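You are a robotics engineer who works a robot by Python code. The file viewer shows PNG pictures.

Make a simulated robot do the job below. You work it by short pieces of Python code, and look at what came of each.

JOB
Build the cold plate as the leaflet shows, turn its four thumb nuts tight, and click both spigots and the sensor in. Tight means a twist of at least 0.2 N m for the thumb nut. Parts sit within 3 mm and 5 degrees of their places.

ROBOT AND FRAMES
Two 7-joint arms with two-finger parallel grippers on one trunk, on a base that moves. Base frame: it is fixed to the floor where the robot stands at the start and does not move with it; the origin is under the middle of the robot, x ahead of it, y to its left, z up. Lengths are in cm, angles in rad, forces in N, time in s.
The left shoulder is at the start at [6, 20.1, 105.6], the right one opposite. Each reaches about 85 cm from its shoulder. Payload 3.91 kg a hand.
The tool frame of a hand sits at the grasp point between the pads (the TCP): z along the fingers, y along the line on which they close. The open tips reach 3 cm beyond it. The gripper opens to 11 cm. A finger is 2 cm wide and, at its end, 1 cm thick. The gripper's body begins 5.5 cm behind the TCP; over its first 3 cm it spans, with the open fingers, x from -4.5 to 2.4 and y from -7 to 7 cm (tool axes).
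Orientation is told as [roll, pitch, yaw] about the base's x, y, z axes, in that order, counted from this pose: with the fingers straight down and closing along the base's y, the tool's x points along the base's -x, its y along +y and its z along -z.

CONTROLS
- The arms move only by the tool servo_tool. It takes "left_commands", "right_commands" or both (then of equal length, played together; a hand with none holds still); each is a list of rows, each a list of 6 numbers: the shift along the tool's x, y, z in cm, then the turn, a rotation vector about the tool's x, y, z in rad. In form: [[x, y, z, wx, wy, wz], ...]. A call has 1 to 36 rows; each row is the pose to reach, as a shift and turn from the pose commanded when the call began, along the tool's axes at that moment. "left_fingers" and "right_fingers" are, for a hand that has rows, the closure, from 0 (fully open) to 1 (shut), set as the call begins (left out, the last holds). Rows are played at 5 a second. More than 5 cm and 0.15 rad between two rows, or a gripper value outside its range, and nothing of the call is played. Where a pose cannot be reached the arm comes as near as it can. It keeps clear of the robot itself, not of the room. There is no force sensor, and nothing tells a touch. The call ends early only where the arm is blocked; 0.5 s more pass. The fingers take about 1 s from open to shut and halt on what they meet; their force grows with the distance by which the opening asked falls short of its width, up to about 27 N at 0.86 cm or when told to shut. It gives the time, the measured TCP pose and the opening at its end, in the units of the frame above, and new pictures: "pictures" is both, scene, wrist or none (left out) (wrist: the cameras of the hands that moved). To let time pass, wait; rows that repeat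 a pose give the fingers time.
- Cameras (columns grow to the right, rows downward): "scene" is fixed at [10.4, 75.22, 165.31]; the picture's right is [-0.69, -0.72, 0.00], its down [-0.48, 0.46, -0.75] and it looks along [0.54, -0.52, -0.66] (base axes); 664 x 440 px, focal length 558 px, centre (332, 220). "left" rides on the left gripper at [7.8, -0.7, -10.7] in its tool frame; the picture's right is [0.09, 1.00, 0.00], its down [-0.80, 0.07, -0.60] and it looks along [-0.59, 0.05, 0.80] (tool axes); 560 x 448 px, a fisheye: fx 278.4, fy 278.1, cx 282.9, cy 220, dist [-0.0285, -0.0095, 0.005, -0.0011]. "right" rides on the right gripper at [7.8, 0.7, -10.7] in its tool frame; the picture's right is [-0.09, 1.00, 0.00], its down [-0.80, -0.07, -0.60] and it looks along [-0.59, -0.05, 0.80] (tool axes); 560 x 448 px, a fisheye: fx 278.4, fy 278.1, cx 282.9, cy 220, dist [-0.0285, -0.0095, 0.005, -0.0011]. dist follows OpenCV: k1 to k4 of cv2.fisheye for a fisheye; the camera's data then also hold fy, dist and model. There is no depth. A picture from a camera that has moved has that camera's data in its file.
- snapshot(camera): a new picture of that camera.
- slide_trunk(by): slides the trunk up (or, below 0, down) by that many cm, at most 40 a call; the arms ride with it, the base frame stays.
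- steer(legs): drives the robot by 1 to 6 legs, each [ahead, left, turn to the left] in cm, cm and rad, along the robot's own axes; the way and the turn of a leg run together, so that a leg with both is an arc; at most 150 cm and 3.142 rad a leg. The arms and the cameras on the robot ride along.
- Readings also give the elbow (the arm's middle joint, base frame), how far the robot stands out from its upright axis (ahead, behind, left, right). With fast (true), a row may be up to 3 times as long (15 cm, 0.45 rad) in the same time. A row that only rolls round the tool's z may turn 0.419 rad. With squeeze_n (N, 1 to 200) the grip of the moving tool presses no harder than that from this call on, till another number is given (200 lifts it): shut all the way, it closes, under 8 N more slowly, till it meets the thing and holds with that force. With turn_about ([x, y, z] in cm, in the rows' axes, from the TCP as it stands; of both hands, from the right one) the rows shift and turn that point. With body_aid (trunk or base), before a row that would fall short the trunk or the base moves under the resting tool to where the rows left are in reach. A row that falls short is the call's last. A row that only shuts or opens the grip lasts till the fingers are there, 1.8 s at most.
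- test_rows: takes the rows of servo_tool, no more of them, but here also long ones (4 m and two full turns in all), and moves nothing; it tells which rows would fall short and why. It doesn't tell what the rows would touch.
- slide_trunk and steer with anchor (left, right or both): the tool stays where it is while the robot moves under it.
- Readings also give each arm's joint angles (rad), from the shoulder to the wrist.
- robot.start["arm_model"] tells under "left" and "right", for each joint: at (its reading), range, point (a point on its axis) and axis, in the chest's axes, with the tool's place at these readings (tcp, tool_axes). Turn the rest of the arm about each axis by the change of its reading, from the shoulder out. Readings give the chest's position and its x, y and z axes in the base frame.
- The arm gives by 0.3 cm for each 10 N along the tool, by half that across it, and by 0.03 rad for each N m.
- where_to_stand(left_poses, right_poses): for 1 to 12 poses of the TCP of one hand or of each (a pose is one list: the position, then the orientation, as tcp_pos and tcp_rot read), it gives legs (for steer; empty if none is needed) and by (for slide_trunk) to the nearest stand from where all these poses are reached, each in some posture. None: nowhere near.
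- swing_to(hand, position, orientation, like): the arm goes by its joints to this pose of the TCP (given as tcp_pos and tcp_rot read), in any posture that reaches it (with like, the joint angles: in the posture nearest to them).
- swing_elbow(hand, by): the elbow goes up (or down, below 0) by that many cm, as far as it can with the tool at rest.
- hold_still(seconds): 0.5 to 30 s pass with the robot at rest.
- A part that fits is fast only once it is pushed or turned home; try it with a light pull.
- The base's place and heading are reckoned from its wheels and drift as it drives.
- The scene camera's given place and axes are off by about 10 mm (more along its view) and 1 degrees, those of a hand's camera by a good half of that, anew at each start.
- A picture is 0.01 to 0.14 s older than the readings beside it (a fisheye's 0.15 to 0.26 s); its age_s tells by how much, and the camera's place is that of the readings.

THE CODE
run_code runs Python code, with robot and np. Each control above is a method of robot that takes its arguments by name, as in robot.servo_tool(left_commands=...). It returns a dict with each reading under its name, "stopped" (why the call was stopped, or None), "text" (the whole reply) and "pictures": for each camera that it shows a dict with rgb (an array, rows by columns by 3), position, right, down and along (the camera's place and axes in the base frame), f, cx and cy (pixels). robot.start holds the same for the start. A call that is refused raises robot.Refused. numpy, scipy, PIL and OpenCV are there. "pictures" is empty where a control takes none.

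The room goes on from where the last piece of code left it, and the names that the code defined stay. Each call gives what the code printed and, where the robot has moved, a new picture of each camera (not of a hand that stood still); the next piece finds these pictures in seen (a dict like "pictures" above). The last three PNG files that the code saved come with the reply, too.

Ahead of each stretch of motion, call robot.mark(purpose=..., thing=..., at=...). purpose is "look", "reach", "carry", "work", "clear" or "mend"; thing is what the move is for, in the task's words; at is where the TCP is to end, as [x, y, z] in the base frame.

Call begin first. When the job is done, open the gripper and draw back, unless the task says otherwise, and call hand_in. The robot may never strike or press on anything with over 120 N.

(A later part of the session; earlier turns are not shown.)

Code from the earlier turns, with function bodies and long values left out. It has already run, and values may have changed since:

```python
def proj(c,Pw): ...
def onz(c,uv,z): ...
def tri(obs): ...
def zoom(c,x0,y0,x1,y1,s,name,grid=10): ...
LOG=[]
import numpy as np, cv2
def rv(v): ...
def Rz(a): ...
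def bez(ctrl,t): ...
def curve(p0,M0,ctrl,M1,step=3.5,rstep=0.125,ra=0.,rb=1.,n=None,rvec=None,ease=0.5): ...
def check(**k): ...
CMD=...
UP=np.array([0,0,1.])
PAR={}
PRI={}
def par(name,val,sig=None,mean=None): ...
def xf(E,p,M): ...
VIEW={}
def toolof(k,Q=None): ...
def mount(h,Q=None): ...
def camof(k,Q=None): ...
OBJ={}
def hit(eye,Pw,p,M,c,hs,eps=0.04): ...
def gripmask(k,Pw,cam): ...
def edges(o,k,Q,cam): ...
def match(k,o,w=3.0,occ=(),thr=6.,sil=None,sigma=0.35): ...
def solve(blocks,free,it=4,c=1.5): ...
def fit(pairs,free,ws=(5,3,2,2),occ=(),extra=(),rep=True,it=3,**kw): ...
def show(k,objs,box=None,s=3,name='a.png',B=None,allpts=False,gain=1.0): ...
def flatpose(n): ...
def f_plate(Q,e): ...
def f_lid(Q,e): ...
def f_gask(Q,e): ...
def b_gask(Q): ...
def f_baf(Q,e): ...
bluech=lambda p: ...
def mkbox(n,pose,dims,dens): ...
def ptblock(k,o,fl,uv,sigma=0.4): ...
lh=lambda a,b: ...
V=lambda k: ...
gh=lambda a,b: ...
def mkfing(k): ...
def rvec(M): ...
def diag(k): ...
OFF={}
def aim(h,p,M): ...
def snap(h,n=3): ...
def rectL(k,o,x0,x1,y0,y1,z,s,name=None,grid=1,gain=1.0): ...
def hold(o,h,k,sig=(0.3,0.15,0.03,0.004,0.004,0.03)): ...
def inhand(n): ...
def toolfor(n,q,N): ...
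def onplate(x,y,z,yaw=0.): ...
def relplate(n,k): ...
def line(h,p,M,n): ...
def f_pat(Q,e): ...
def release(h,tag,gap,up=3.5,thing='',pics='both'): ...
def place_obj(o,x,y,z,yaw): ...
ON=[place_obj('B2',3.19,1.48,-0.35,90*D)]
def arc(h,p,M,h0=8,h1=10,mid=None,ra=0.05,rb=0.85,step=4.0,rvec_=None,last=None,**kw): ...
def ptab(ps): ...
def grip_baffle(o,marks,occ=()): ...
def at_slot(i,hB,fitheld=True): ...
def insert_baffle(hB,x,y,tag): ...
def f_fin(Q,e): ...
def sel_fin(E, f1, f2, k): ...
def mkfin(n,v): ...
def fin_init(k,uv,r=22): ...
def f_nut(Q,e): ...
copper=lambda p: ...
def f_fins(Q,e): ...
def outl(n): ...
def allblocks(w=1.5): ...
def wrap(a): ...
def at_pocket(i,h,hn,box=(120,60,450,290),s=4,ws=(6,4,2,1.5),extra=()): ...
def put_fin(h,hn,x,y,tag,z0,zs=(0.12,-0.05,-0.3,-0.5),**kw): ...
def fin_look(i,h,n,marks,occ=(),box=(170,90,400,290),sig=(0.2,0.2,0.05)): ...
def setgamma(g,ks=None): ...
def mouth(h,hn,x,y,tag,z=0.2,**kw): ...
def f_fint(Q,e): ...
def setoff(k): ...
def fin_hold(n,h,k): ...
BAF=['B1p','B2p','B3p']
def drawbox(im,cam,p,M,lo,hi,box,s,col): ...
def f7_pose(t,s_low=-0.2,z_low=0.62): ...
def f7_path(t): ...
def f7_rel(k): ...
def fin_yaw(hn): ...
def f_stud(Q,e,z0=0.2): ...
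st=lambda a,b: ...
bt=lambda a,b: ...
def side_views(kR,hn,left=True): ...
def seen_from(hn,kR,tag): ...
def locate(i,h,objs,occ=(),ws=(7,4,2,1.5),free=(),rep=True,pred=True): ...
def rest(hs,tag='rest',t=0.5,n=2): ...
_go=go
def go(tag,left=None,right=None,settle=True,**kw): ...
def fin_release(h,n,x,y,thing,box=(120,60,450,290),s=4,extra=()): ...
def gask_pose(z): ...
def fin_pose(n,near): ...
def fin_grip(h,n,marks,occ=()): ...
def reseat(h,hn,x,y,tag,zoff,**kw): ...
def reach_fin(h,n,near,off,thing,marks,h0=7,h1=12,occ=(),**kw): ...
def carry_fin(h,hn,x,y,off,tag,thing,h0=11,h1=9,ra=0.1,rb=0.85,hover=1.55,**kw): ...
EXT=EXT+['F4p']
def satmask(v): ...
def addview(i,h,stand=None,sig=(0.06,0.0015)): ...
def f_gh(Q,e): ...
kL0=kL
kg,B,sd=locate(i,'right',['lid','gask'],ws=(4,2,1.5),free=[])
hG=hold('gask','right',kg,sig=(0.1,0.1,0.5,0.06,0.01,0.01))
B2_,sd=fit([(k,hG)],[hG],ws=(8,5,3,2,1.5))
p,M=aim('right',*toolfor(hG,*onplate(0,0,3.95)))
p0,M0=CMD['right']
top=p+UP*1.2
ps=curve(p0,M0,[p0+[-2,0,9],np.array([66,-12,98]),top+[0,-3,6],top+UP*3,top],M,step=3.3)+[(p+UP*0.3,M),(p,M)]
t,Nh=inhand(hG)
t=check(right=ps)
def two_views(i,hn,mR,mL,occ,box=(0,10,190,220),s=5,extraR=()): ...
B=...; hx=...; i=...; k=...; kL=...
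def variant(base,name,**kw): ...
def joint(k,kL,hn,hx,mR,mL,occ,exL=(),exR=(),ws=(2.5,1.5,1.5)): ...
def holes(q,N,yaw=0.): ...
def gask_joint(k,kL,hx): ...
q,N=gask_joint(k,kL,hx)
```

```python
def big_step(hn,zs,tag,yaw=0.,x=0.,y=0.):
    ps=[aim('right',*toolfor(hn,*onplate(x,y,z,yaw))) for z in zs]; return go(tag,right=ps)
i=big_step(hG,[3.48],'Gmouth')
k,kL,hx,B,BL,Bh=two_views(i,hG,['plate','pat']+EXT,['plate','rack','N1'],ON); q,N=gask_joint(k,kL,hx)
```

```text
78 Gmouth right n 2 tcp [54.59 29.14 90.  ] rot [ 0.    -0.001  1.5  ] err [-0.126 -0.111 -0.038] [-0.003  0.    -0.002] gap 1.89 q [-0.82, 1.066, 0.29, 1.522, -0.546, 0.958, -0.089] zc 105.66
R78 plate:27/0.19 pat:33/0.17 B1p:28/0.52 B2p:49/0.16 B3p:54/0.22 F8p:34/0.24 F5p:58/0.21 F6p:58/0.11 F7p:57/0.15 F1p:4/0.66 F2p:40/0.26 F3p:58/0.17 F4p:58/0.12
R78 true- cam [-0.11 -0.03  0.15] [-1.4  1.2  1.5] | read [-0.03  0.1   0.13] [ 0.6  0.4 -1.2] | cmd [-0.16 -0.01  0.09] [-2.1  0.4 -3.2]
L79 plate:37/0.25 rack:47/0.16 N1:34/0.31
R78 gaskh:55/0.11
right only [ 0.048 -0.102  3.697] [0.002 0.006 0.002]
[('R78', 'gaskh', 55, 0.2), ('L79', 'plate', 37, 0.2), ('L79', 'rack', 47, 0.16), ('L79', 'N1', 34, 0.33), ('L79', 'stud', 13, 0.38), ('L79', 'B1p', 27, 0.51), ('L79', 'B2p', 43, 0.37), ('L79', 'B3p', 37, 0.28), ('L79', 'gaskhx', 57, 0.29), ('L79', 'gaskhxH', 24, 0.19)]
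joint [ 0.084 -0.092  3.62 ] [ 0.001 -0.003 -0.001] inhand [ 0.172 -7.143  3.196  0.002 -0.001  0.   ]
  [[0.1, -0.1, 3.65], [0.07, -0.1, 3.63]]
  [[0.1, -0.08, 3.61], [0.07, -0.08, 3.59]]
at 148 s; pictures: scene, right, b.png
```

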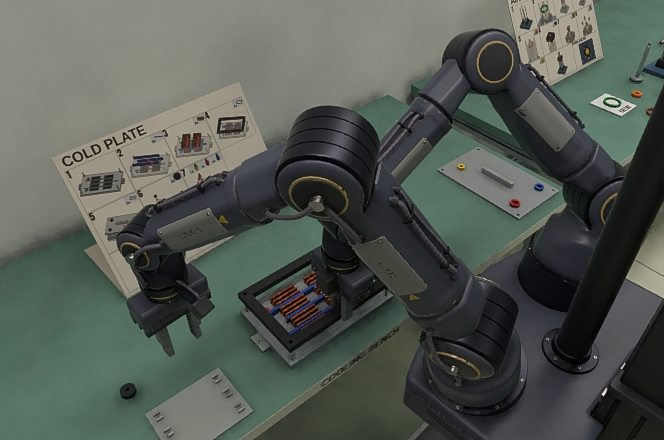

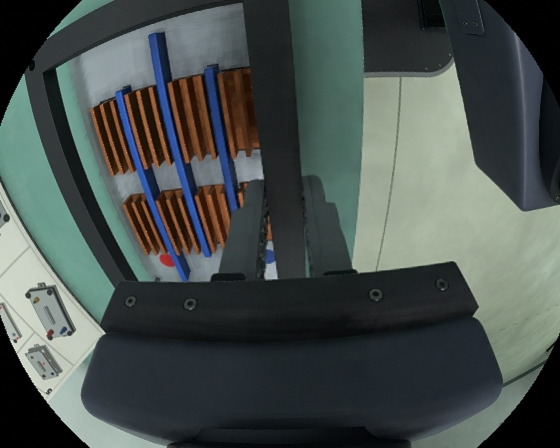

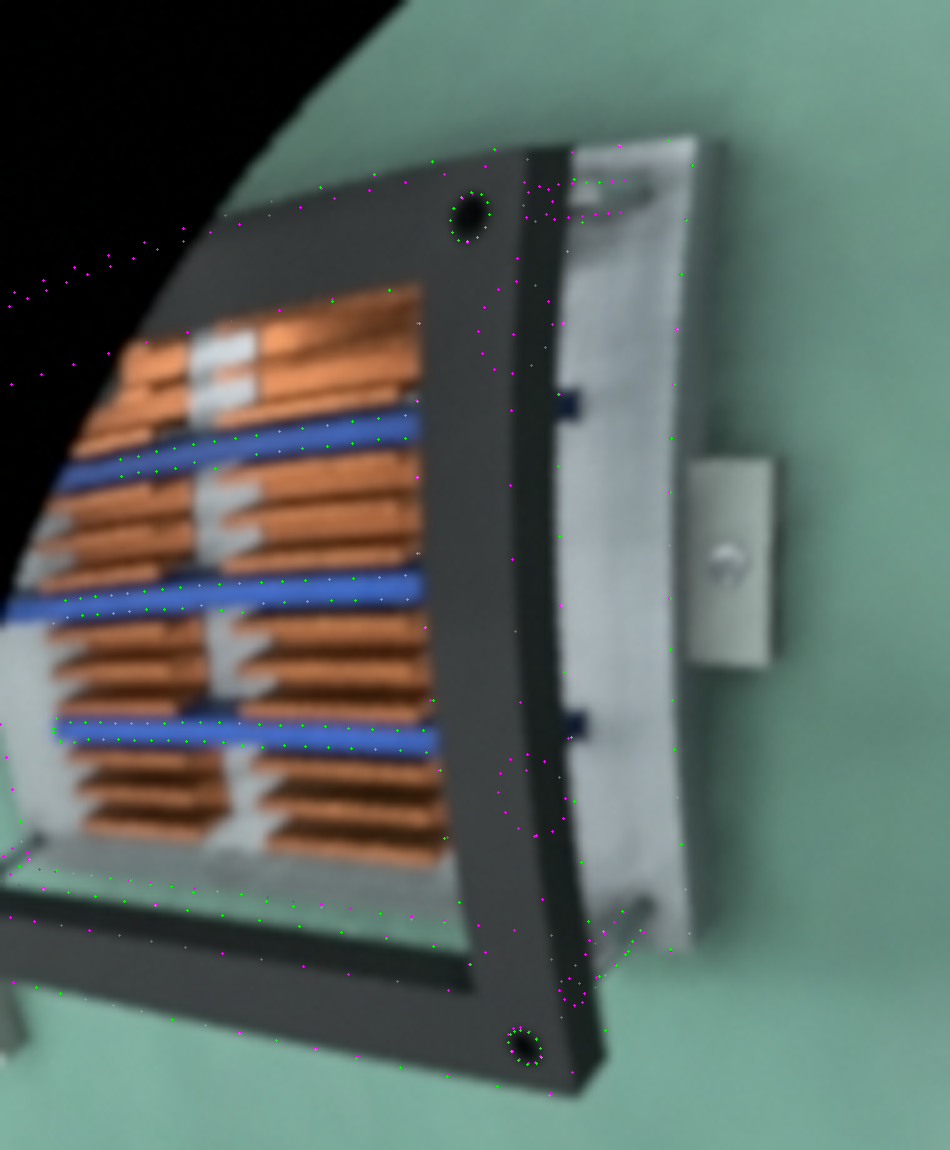

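```python
def offof(k):
    v=VIEW[k]; p,M=toolof(k); a,A=LOG[v['i']]['cmd'][v['h']]; return p-a,rvec(M@A.T)
def avgoff(ks,ws):
    o=[offof(k) for k in ks]; ws=np.array(ws,float)/np.sum(ws)
    OFF[VIEW[ks[0]]['h']]=(sum(w*a[0] for w,a in zip(ws,o)),rv(sum(w*a[1] for w,a in zip(ws,o))))
    print('off',OFF[VIEW[ks[0]]['h']][0],rvec(OFF[VIEW[ks[0]]['h']][1]))
print(offof('R76'),offof('R78')); avgoff(['R76','R78'],[0.3,0.7])
i=big_step(hG,[3.45,3.2,2.9],'Gon')
k,kL,hx,B,BL,Bh=two_views(i,hG,['plate','pat']+EXT,['plate','rack','N1'],ON); q,N=gask_joint(k,kL,hx)
```

```text
(array([-0.221,  0.086, -0.069]), array([-0.003, -0.   , -0.003])) (array([-0.157,  0.001,  0.081]), array([-0.003, -0.   , -0.004]))
off [-0.176  0.026  0.036] [-0.003 -0.    -0.003]
80 Gon right n 4 tcp [54.61 29.47 89.46] rot [ 0.006 -0.002  1.5  ] err [-0.057  0.155  0.076] [-0.001  0.003 -0.003] gap 1.89 q [-0.819, 1.082, 0.29, 1.513, -0.546, 0.953, -0.093] zc 105.66
R80 plate:25/0.18 pat:34/0.19 B1p:29/0.52 B2p:47/0.18 B3p:54/0.24 F8p:42/0.32 F5p:58/0.24 F6p:58/0.14 F7p:57/0.18 F1p:3/1.06 F2p:40/0.24 F3p:58/0.19 F4p:58/0.13
R80 true- cam [-0.22 -0.06  0.11] [-2.7  3.5  0.5] | read [-0.07 -0.09 -0.01] [-2.2  2.1  0.8] | cmd [-0.13  0.06  0.06] [-3.3  5.2 -2.3]
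L81 plate:21/0.15 rack:47/0.11 N1:36/0.24
R80 gaskh:56/0.10
right only [-0.006  0.042  2.955] [-0.     0.013  0.004]
[('R80', 'gaskh', 56, 0.18), ('L81', 'plate', 21, 0.13), ('L81', 'rack', 47, 0.15), ('L81', 'N1', 36, 0.24), ('L81', 'stud', 7, 0.47), ('L81', 'B1p', 29, 0.52), ('L81', 'B2p', 45, 0.31), ('L81', 'B3p', 40, 0.33), ('L81', 'gaskhx', 63, 0.22), ('L81', 'gaskhxH', 24, 0.1)]
joint [0.015 0.053 2.891] [-0.004  0.006  0.003] inhand [ 0.173 -7.124  3.183 -0.     0.002 -0.002]
  [[-0.02, 0.07, 2.8], [0.05, 0.07, 2.89]]
  [[-0.02, 0.03, 2.89], [0.05, 0.03, 2.98]]
at 149 s; pictures: scene, right, b.png
```

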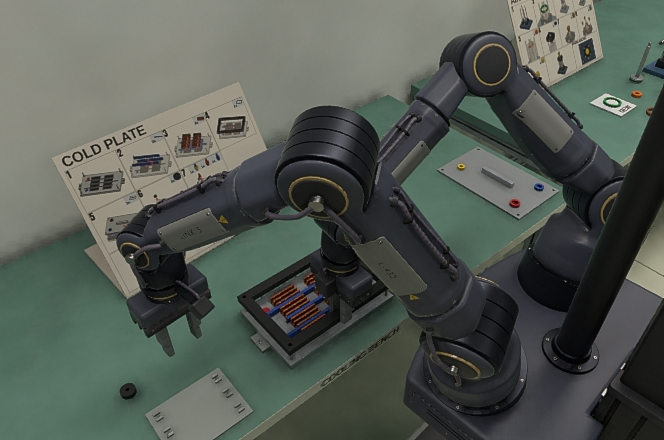

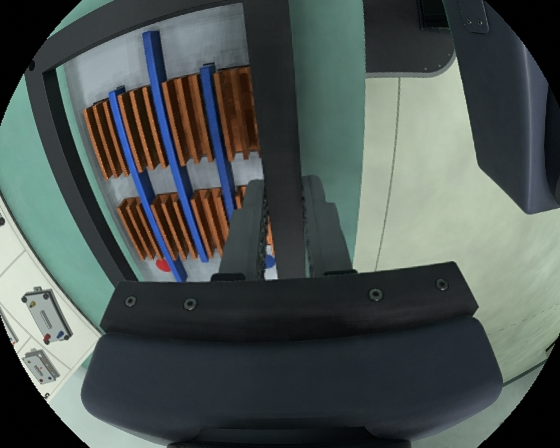

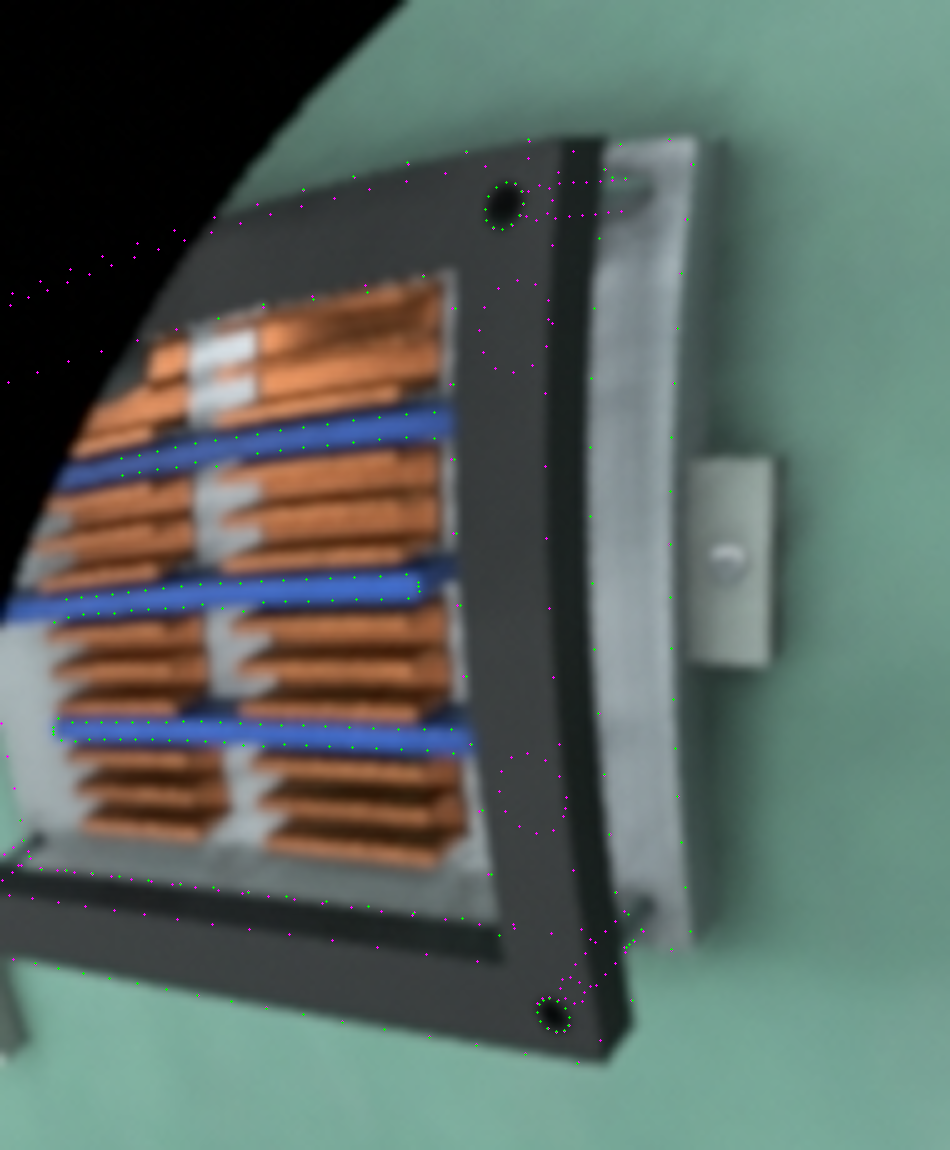

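```python
import inspect
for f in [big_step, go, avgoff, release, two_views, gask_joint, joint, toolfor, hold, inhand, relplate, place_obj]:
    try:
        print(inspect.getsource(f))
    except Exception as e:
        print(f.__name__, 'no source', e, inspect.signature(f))
print(OFF, CMD['right'][0] if isinstance(CMD['right'],(list,tuple)) else CMD['right'])
print(len(LOG))
```

```text
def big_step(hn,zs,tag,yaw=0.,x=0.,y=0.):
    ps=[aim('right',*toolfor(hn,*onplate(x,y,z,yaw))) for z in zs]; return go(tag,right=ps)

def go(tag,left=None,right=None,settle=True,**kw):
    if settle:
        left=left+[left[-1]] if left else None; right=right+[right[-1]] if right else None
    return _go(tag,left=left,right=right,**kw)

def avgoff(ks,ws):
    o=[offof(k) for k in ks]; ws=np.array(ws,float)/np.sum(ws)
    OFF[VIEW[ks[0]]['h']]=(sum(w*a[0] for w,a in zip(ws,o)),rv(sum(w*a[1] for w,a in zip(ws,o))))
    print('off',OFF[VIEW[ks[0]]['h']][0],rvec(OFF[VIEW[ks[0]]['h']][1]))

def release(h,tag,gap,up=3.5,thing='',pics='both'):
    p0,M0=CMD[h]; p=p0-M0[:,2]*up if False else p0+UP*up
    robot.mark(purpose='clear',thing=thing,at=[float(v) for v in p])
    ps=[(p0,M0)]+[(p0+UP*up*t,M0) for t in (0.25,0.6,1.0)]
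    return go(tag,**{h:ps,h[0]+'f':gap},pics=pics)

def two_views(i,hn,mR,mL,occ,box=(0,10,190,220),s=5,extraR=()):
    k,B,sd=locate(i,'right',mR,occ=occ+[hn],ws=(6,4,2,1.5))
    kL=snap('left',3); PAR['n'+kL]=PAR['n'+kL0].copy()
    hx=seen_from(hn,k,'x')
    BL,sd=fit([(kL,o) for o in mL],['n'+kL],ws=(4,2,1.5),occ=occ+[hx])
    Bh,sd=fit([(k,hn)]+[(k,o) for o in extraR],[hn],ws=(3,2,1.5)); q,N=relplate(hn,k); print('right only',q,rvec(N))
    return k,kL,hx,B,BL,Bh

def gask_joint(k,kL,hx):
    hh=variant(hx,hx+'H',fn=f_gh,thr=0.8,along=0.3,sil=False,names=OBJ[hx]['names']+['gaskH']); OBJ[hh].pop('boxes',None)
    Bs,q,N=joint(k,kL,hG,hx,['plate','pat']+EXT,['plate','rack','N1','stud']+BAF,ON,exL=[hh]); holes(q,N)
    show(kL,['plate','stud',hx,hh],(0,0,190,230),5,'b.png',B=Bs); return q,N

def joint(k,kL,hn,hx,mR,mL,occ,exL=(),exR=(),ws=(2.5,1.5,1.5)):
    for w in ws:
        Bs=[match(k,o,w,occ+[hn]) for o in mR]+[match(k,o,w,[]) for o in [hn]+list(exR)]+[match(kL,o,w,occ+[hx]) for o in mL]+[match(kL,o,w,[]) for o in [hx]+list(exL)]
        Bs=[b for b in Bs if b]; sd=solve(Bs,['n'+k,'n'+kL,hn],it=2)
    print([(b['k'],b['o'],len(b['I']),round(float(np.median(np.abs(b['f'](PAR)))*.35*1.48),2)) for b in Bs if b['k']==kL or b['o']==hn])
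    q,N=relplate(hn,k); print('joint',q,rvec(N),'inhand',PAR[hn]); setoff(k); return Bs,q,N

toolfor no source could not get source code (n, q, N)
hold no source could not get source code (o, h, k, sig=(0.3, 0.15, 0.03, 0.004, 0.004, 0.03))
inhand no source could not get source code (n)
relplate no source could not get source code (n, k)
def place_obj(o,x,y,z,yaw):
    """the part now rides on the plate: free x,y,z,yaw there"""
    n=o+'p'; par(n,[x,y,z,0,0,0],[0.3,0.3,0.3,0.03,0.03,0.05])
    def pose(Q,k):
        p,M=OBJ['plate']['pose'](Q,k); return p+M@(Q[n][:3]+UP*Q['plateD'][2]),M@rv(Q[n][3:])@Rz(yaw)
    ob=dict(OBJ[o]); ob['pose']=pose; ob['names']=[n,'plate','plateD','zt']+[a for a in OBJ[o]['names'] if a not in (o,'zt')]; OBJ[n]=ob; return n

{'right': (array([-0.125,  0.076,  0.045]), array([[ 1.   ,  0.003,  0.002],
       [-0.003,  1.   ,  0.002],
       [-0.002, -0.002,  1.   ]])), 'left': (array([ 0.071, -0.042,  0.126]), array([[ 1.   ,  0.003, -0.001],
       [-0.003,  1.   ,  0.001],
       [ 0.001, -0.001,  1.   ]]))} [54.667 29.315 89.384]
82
at 149 s; pictures: none, as the robot has not moved
```

```python
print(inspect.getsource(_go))
avgoff(['R78','R80'],[0.3,0.7])
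robot.mark(purpose='carry',thing='gasket down over the studs onto the base plate',at=[54.6,29.4,86.4])
i=big_step(hG,[2.2,1.5,0.9,0.45,0.1],'Gdown2',y=-0.02)
k,kL,hx,B,BL,Bh=two_views(i,hG,['plate','pat']+EXT,['plate','rack','N1'],ON)
q,N=gask_joint(k,kL,hx)
show(k,['plate','stud',hG],(0,0,560,448),2,'a.png')
```

```text
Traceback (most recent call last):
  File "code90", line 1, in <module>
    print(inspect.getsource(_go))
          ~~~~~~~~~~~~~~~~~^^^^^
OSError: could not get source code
at 149 s; pictures: none, as the robot has not moved
```

```python
avgoff(['R78','R80'],[0.3,0.7])
robot.mark(purpose='carry',thing='gasket down over the studs onto the base plate',at=[54.6,29.4,86.4])
i=big_step(hG,[2.2,1.5,0.9,0.45,0.1],'Gdown2',y=-0.02)
k,kL,hx,B,BL,Bh=two_views(i,hG,['plate','pat']+EXT,['plate','rack','N1'],ON)
q,N=gask_joint(k,kL,hx)
show(k,['plate','stud',hG],(0,0,560,448),2,'a.png')
```

```text
off [-0.135  0.054  0.056] [-0.004  0.003 -0.003]
82 Gdown2 right n 6 tcp [54.52 29.45 87.46] rot [-0.003 -0.004  1.5  ] err [-0.118  0.175  0.923] [-0.003 -0.001 -0.001] gap 1.92 q [-0.824, 1.117, 0.269, 1.522, -0.565, 0.906, -0.077] zc 105.73
R82 pat:14/0.53 B1p:16/0.36 B2p:20/1.11 B3p:33/1.78 F8p:25/0.36 F5p:39/0.44 F6p:32/0.30 F7p:37/0.43 F1p:2/1.30 F2p:31/0.40 F3p:35/0.47 F4p:28/0.16
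R82 true- cam [-0.3   0.02 -0.2 ] [-4.  -2.6 -1. ] | read [-0.21 -0.09 -0.1 ] [-3.1 -4.  -1.7] | cmd [-0.32  0.09  0.82] [-5.6 -4.8 -2.3]
L83 plate:25/0.70 rack:47/0.11 N1:36/0.27
R82 gaskh:34/0.40
right only [-0.174  0.044  1.029] [-0.002  0.008 -0.004]
[('R82', 'gaskh', 34, 0.37), ('L83', 'plate', 25, 0.9), ('L83', 'rack', 48, 0.12), ('L83', 'N1', 36, 0.28), ('L83', 'stud', 13, 0.66), ('L83', 'B1p', 33, 0.54), ('L83', 'B2p', 49, 0.31), ('L83', 'B3p', 40, 0.29), ('L83', 'gaskhx', 26, 1.78), ('L83', 'gaskhxH', 16, 0.67)]
joint [-0.205  0.007  1.01 ] [-0.001 -0.002 -0.004] inhand [ 0.162 -7.134  3.181 -0.     0.002  0.004]
  [[-0.16, -0.02, 1.01], [-0.25, -0.02, 1.04]]
  [[-0.16, 0.03, 0.98], [-0.25, 0.03, 1.01]]
at 150 s; pictures: scene, right, b.png, a.png
```

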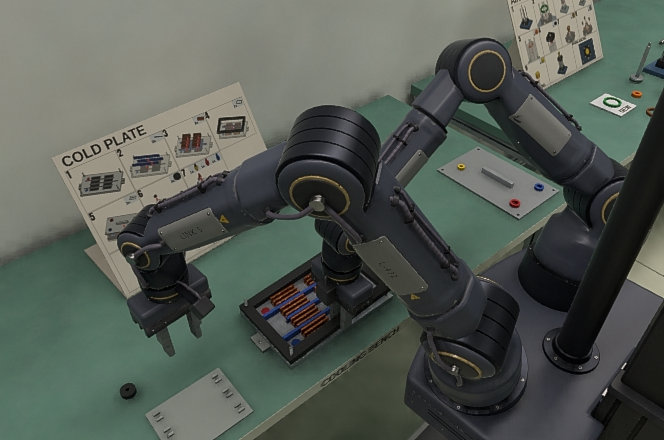

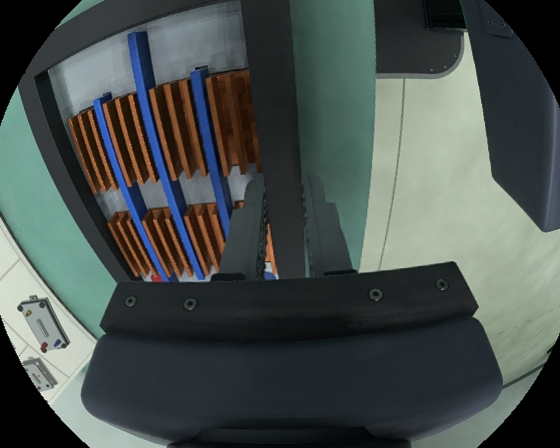

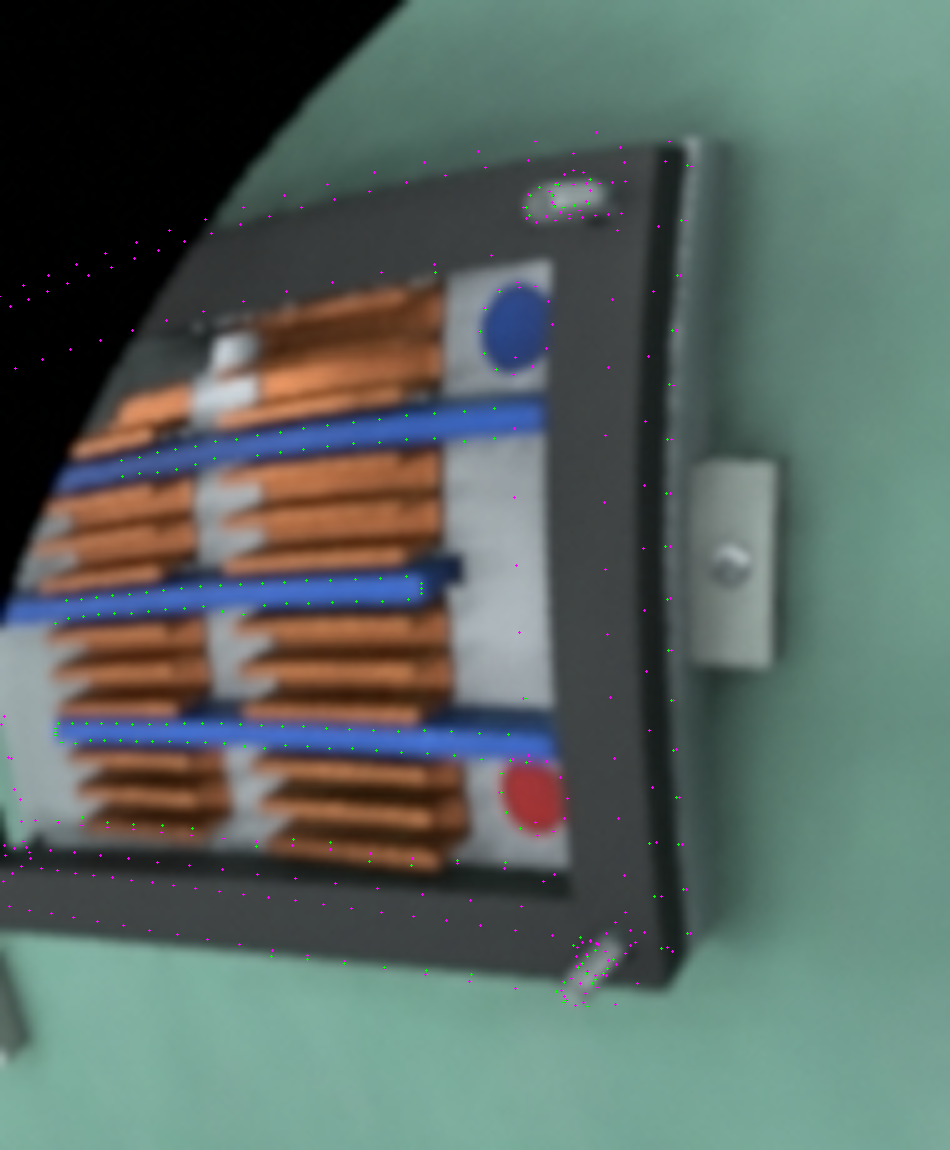

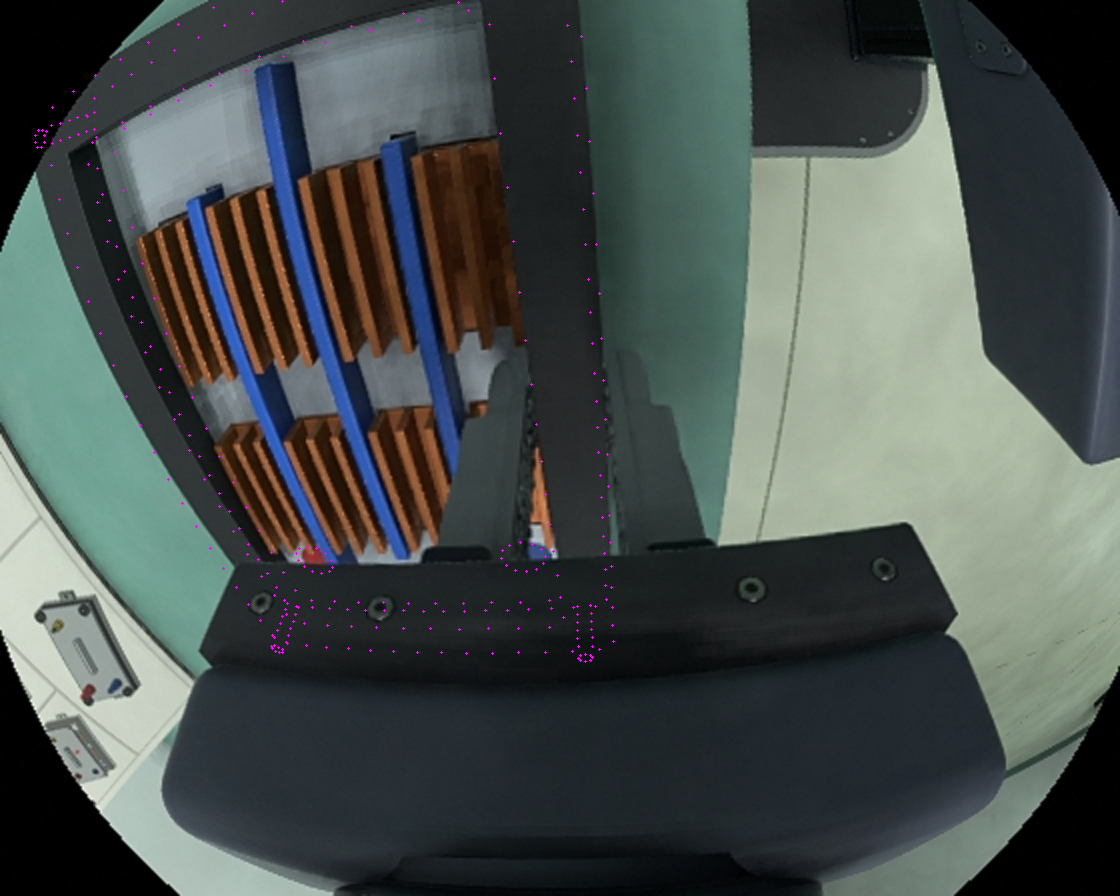

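```python
print(LOG[82].keys() if isinstance(LOG[82],dict) else type(LOG[82]))
print(OBJ['gask'].keys(), OBJ['gask']['names'], PAR['gaskD'] if 'gaskD' in PAR else None)
Gp=place_obj('gask',0,0,0.3,0) if False else None
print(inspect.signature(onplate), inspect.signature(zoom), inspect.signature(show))
print(relplate(hG,'R82'))
print([ (n,PAR[n].round(2)) for n in ['F1p','F2p','F3p','F4p','F5p','F6p','F7p','F8p','B1p','B2p','B3p']])
zoom('R82',(210,140,370,300),6,'a.png',gain=1.8) if 'gain' in inspect.signature(zoom).parameters else zoom('R82',(210,140,370,300),6,'a.png')
zoom('L83',(0,0,190,230),5,'b.png')
```

```text
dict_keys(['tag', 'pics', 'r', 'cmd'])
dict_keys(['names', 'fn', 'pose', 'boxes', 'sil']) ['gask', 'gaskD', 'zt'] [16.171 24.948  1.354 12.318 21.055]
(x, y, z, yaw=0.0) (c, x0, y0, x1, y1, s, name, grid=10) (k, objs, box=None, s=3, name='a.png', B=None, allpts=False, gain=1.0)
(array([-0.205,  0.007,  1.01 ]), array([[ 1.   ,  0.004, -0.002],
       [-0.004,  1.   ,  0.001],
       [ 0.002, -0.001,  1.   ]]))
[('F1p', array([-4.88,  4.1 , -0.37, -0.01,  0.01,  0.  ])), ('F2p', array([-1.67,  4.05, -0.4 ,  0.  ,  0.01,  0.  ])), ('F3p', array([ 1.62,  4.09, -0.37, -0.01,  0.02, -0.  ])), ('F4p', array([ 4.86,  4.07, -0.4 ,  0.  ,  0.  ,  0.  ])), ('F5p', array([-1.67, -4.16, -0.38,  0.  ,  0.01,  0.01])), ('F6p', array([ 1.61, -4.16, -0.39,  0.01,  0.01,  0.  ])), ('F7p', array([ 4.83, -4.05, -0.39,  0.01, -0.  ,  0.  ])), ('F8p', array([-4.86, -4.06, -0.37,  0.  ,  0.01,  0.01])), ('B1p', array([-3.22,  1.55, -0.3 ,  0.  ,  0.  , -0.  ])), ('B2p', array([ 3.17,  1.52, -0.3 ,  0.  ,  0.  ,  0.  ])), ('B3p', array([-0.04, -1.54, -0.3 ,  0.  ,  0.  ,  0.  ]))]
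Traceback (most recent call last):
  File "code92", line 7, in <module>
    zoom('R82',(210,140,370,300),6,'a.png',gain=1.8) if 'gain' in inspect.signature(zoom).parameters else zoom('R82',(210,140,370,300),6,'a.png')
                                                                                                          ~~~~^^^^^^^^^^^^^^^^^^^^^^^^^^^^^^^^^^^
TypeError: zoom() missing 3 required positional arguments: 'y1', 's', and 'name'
at 150 s; pictures: none, as the robot has not moved
```

```python
from PIL import Image
def crop(k,box,s,name,gain=1.,gam=1.):
    V=VIEW[k]; key=[a for a in ('rgb','img','im') if a in V]
    im=V[key[0]] if key else V['c']['rgb']
    a=np.asarray(im,float)
    if a.max()<=1.5: a=a*255
    a=np.clip(255*(a/255*gain)**gam,0,255).astype(np.uint8)
    x0,y0,x1,y1=box
    Image.fromarray(a[y0:y1,x0:x1]).resize(((x1-x0)*s,(y1-y0)*s),Image.BICUBIC).save(name)
print(VIEW['R82'].keys())
Gp=place_obj('gask',0,0,0.3,0.)
PRI_old=PRI[Gp]
print(PRI[Gp])
par(Gp,[0,0,0.2,0,0,0],[0.3,0.3,0.6,0.05,0.05,0.03])
B,sd=fit([('R82',Gp),('L83',Gp)],[Gp],ws=(8,5,3,2,1.5),occ=[])
print(PAR[Gp],sd)
show('L83',[Gp],(0,0,190,230),5,'b.png',B=B)
show('R82',[Gp],(0,0,400,300),3,'a.png',B=B,gain=1.5)
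crop('R82',(210,140,370,300),6,'c.png',1.5,0.7)
```

```text
dict_keys(['h', 'c', 'i', 'stand', 'img', 'pc', 'Mc', 'pr', 'Mr', 'gap', 'p0', 'M0', 'names', 'mask', 'objs', 'occ', 'B'])
(array([0. , 0. , 0.3, 0. , 0. , 0. ]), array([0.3 , 0.3 , 0.3 , 0.03, 0.03, 0.05]))
R82 gaskp:27/0.80
L83 gaskp:42/0.35
[-0.135 -0.218  0.262 -0.043  0.038 -0.021] {'gaskp': array([0.008, 0.011, 0.025, 0.002, 0.003, 0.001])}
at 150 s; pictures: b.png, a.png, c.png
```

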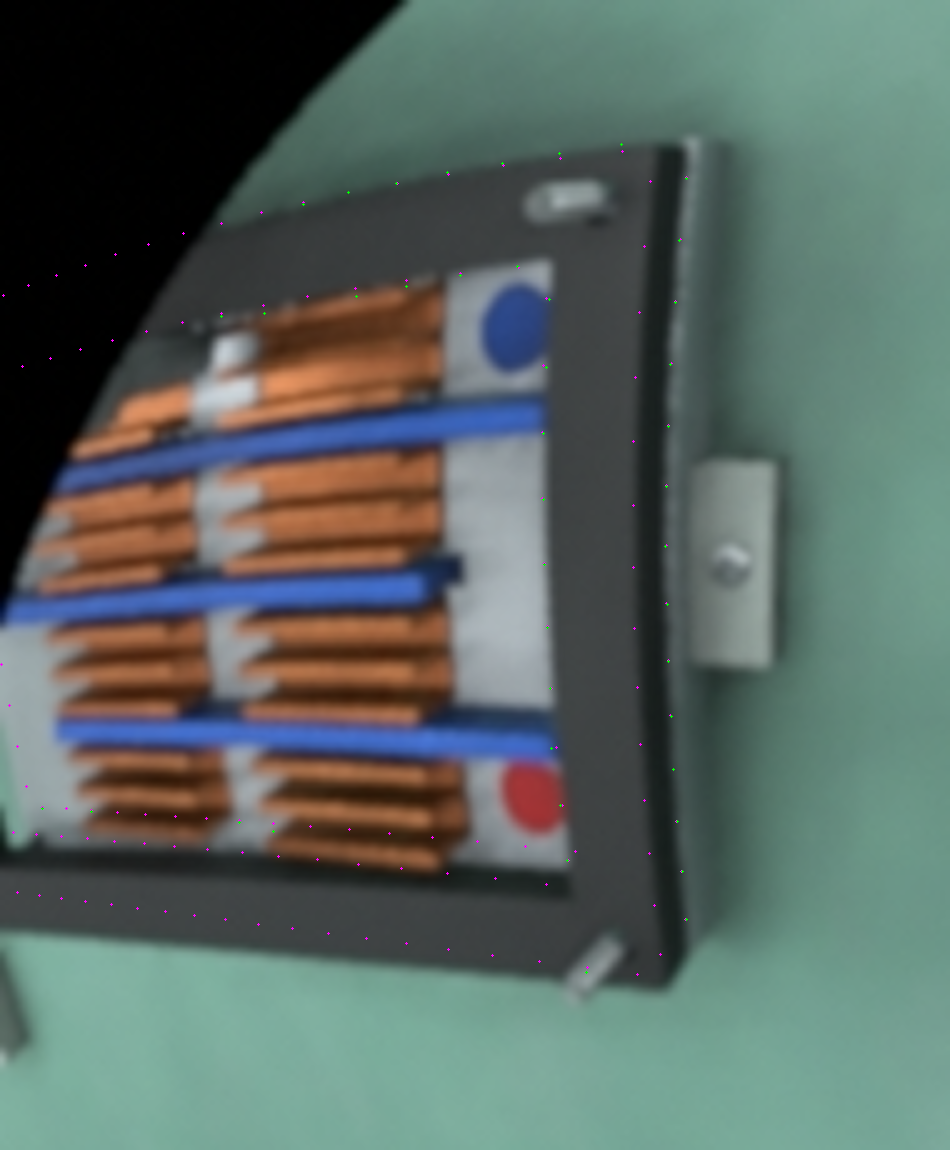

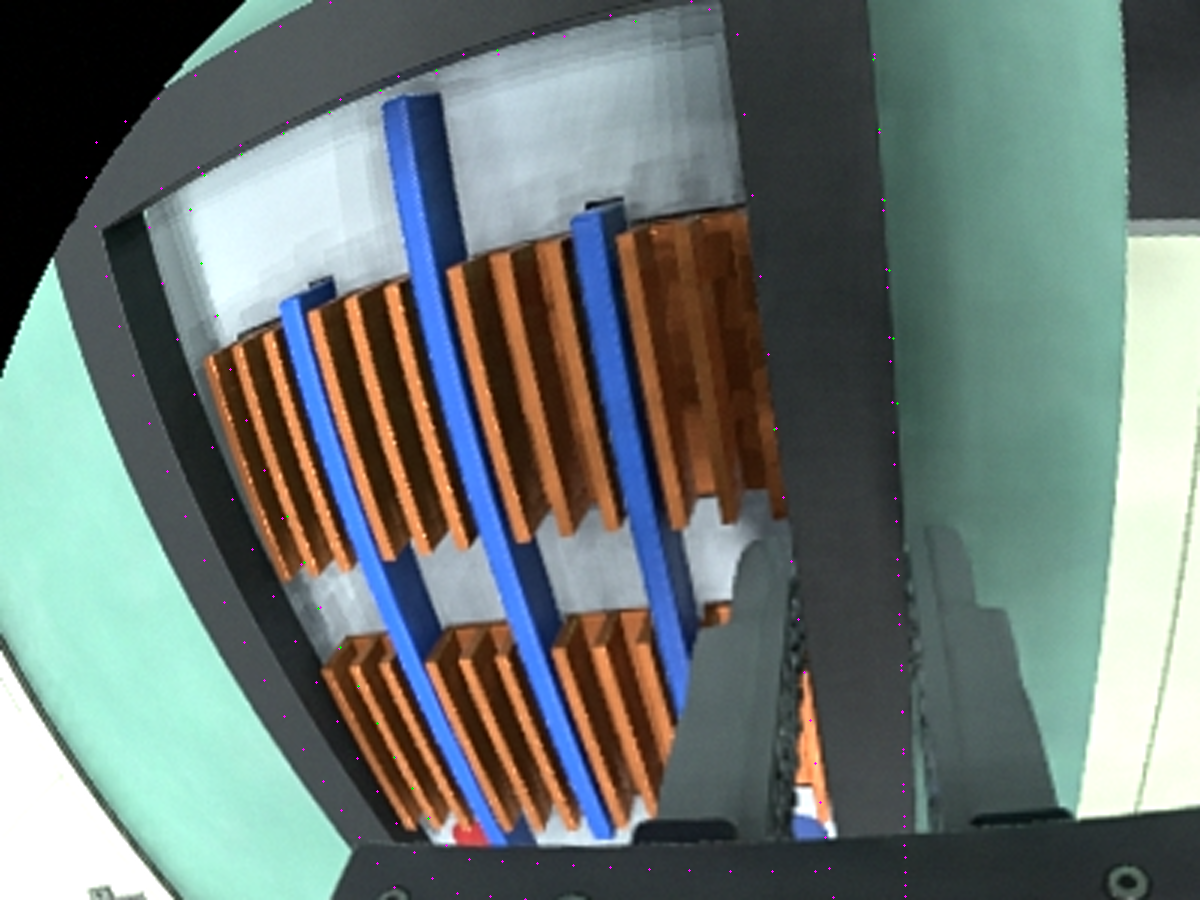

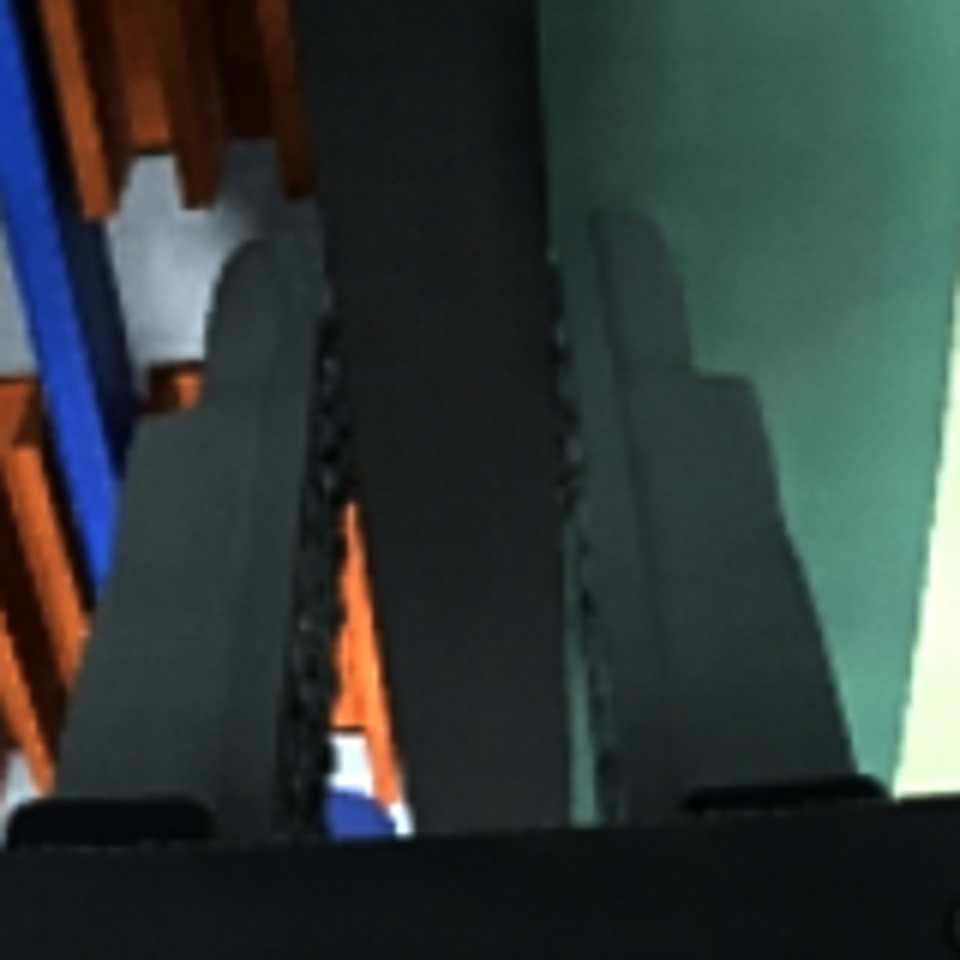

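```python
print({n:PAR[n] for n in PAR if n.endswith('D')})
res=[]
import io,contextlib
for z in (0.0,0.4,0.8):
  for rx in (-0.06,-0.03,0.0):
    for ry in (0.0,0.06):
        par(Gp,[0,0,z,rx,ry,0],[0.05,0.05,0.6,0.06,0.06,0.004])
        f=io.StringIO()
        with contextlib.redirect_stdout(f):
            B,sd=fit([('R82',Gp),('L83',Gp)],[Gp],ws=(5,3,2,1.5),occ=[])
        print((z,rx,ry),f.getvalue().replace('\n',' '),PAR[Gp])
```

```text
{'plateD': array([16.169, 24.974,  1.258,  4.801,  8.821,  0.901]), 'lidD': array([24.923, 16.144,  0.564, 11.473,  7.082,  0.369]), 'gaskD': array([16.171, 24.948,  1.354, 12.318, 21.055]), 'bafD': array([17.679,  0.518,  1.596]), 'holdD': array([ 3.978, 14.994,  1.415]), 'rackD': array([10.88 , 13.886,  0.307]), 'fingD': array([0.977, 2.987, 0.089, 0.975]), 'patD': array([ 3.202,  1.493, 17.948,  0.762,  4.104,  5.774,  2.356]), 'finD': array([5.594, 2.178, 1.738, 0.272]), 'nutD': array([1.278, 1.401, 0.336]), 'studD': array([ 7.098, 11.508,  0.293,  3.303])}
(0.0, -0.06, 0.0) R82 gaskp:25/0.44 L83 gaskp:45/0.29  [-0.025 -0.293  0.086 -0.04   0.011 -0.005]
(0.0, -0.06, 0.06) R82 gaskp:40/0.19 L83 gaskp:40/0.83  [-0.156 -0.216  0.262 -0.082  0.128 -0.014]
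(0.0, -0.03, 0.0) R82 gaskp:27/0.36 L83 gaskp:43/0.23  [ 0.006 -0.161 -0.161 -0.002  0.007 -0.001]
(0.0, -0.03, 0.06) R82 gaskp:35/0.65 L83 gaskp:49/0.95  [-0.17  -0.248  0.265 -0.048  0.079 -0.017]
(0.0, 0.0, 0.0) R82 gaskp:21/0.69 L83 gaskp:51/0.55  [ 0.046  0.079 -0.038  0.021 -0.005 -0.002]
(0.0, 0.0, 0.06) R82 gaskp:28/0.66 L83 gaskp:58/0.37  [ 0.083 -0.038 -0.592  0.048 -0.002  0.004]
(0.4, -0.06, 0.0) R82 gaskp:33/1.16 L83 gaskp:53/0.61  [-0.078 -0.015  0.862 -0.066  0.018 -0.018]
(0.4, -0.06, 0.06) R82 gaskp:27/0.62 L83 gaskp:43/0.70  [-0.058 -0.172  0.57  -0.069  0.064 -0.009]
(0.4, -0.03, 0.0) R82 gaskp:26/1.02 L83 gaskp:53/0.57  [ 0.018 -0.046  0.351 -0.024 -0.012 -0.007]
(0.4, -0.03, 0.06) R82 gaskp:29/0.96 L83 gaskp:43/0.39  [ 0.005 -0.313 -0.086 -0.027  0.01  -0.006]
(0.4, 0.0, 0.0) R82 gaskp:27/0.93 L83 gaskp:53/0.62  [ 0.018 -0.049  0.348 -0.024 -0.012 -0.007]
(0.4, 0.0, 0.06) R82 gaskp:27/0.57 L83 gaskp:44/0.25  [ 0.003 -0.159 -0.141 -0.004  0.008 -0.002]
(0.8, -0.06, 0.0) R82 gaskp:44/0.26 L83 gaskp:71/0.74  [ 0.118 -0.133  0.735 -0.073 -0.005  0.002]
(0.8, -0.06, 0.06) R82 gaskp:26/0.84 L83 gaskp:46/0.27  [ 0.031 -0.143  0.691 -0.07   0.01  -0.005]
(0.8, -0.03, 0.0) R82 gaskp:43/0.19 L83 gaskp:71/0.80  [ 0.128 -0.135  0.725 -0.072 -0.006  0.002]
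(0.8, -0.03, 0.06) R82 gaskp:25/1.16 L83 gaskp:58/0.65  [ 0.088  0.024  0.492 -0.028  0.002 -0.002]
(0.8, 0.0, 0.0) R82 gaskp:49/0.32 L83 gaskp:60/0.93  [-0.091 -0.013  1.058 -0.085  0.017 -0.018]
(0.8, 0.0, 0.06) R82 gaskp:21/0.55 L83 gaskp:43/0.59  [-0.008  0.084  0.98  -0.01   0.077 -0.005]
at 150 s; pictures: none, as the robot has not moved
```

```python
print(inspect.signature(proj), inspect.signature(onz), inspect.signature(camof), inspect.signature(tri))
sp=robot.snapshot(camera='scene')
sc=sp['pictures']['scene'] if 'pictures' in sp else sp
a=sc['rgb'][240:380,230:370]
Image.fromarray(np.clip(255*(a/255.)**0.7,0,255).astype(np.uint8)).resize((980,980),Image.BICUBIC).save('c.png')
crop('R82',(0,0,200,150),6,'a.png',1.5,0.7)
from PIL import ImageDraw
try:
    print(camof('R82'))
except Exception as e: print(e)
```

```text
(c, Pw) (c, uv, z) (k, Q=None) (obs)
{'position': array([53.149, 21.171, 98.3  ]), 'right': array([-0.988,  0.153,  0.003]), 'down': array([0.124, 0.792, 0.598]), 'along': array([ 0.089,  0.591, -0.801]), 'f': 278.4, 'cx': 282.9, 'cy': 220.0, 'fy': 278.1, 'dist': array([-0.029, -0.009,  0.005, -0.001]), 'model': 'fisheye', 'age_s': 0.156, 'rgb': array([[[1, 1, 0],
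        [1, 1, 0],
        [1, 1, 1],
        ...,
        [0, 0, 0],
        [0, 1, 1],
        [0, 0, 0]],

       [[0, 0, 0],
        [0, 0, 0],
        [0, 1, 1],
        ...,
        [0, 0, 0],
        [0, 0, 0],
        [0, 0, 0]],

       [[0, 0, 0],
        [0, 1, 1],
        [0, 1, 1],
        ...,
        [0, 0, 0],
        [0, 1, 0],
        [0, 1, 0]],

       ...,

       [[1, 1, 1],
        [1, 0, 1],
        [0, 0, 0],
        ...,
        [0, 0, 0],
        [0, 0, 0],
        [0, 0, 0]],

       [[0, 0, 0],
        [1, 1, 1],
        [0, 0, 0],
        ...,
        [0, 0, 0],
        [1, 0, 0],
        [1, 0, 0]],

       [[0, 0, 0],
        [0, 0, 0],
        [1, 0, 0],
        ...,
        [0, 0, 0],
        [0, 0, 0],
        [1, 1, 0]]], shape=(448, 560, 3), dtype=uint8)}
at 150 s; pictures: c.png, a.png
```

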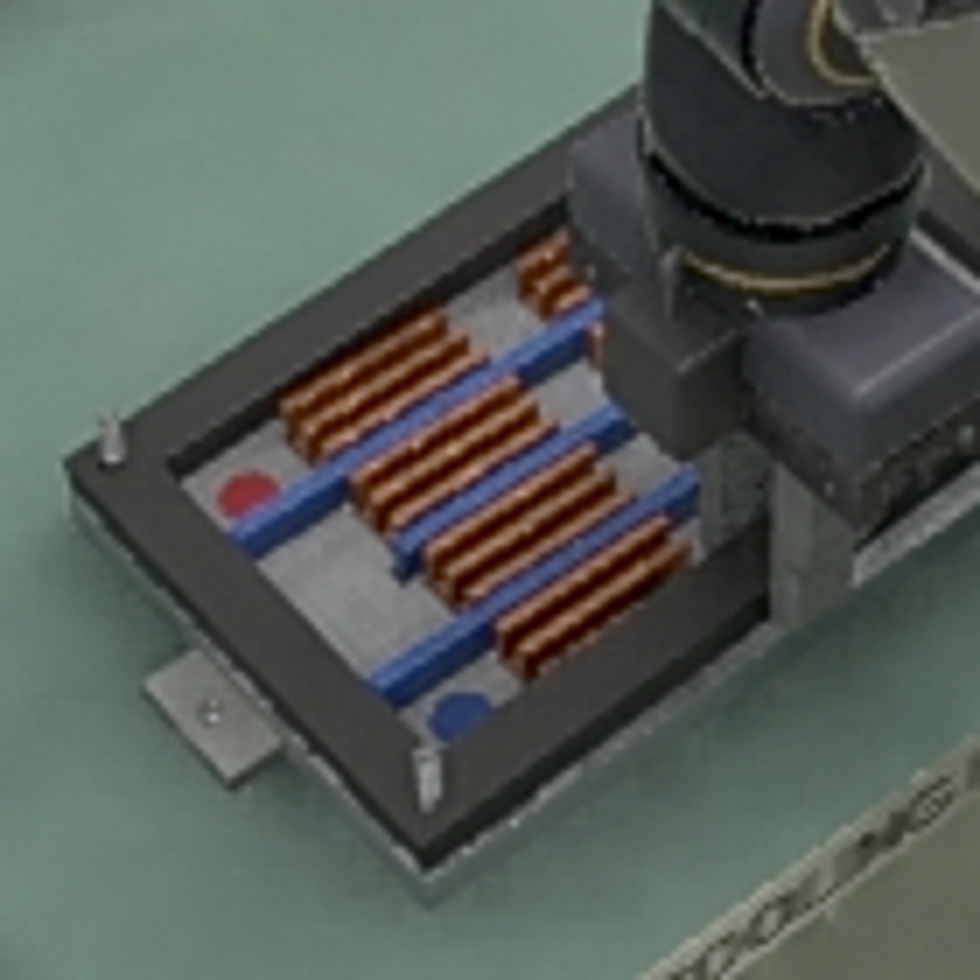

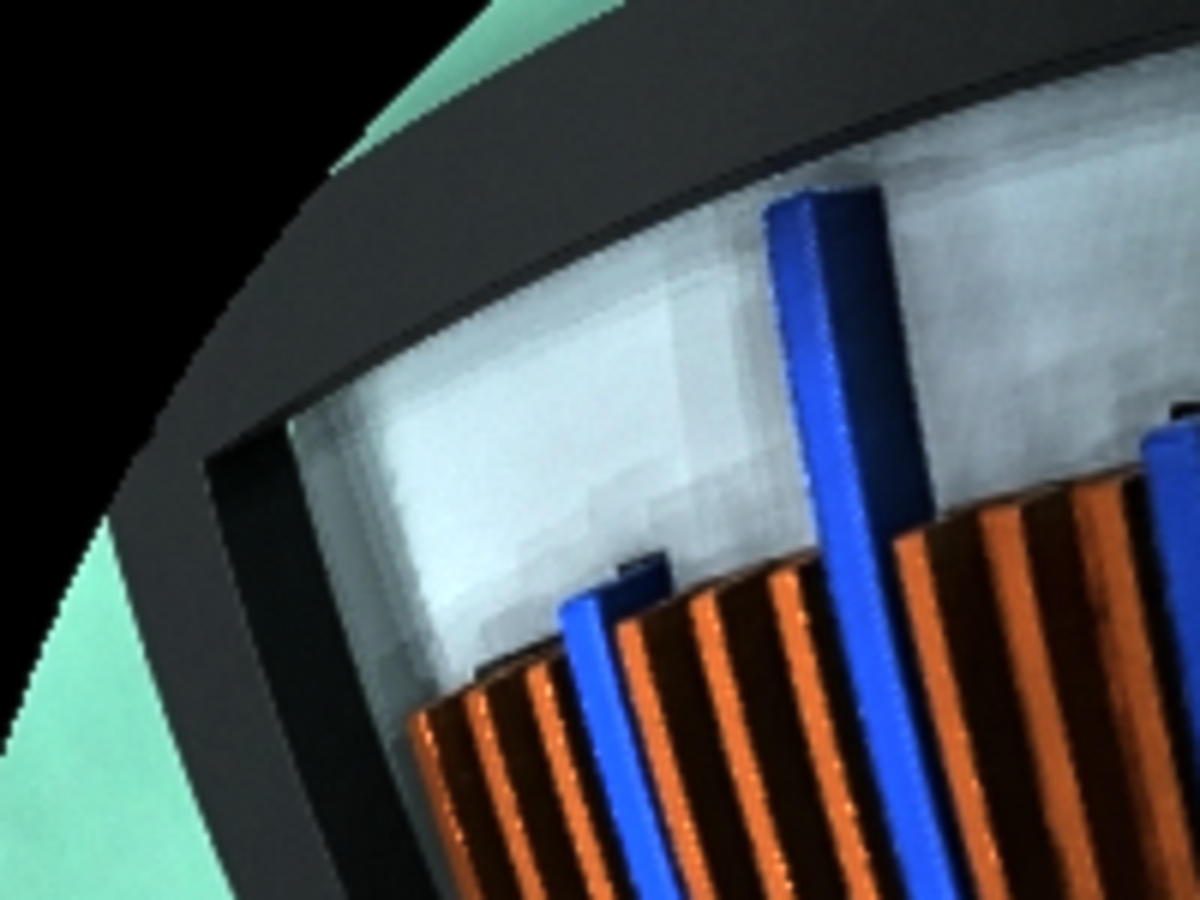

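```python
pP,MP=onplate(0,0,0)
def ray_local(k,uv):
    c=camof(k); a=np.array(onz(c,uv,83.31)); b=np.array(c['position'])
    a=np.ravel(a)[:3] if np.size(a)>=3 else np.r_[a,83.31]
    return MP.T@(b-pP), MP.T@(a-pP)
def zat(k,uv,axis,val):
    b,a=ray_local(k,uv); t=(val-b[axis])/(a[axis]-b[axis]); return b+t*(a-b)
print(zat('R82',(33.7,76.2),0,6.16), zat('R82',(47.5,69.5),0,6.16))
print('L corners',zat('L83',(552/5-.5,260/5-.5),1,10.53), zat('L83',(572/5-.5,897/5-.5),1,10.53))
# far rail's inner top / bottom edge along its length in R82
for uv in [(344/6-.5,897/6-.5),(445/6-.5,897/6-.5)]: print(zat('R82',uv,0,6.16))
for z,rx in [(0.9,-0.075),(1.0,-0.085),(0.8,-0.07)]:
    par(Gp,[0,0,z,rx,0,0],[0.1,0.1,0.3,0.03,0.03,0.004])
    B,sd=fit([('R82',Gp),('L83',Gp)],[Gp],ws=(3,2,1.5),occ=[]); print(PAR[Gp])
show('L83',[Gp],(0,0,190,230),5,'b.png',B=B)
show('R82',[Gp],(0,0,400,300),3,'a.png',B=B,gain=1.5)
```

```text
[  6.16  -10.512   2.955] [  6.16  -10.625   1.609]
L corners [-6.094 10.53   1.333] [ 6.197 10.53   1.439]
[ 6.16  -5.427  2.633]
[ 6.16  -4.694  1.1  ]
R82 gaskp:43/0.29
L83 gaskp:71/0.86
[ 0.138 -0.143  0.699 -0.071 -0.009  0.002]
R82 gaskp:43/0.36
L83 gaskp:71/0.78
[ 0.15  -0.145  0.692 -0.071 -0.009  0.002]
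R82 gaskp:43/0.25
L83 gaskp:71/0.80
[ 0.137 -0.145  0.694 -0.071 -0.01   0.003]
at 150 s; pictures: b.png, a.png
```

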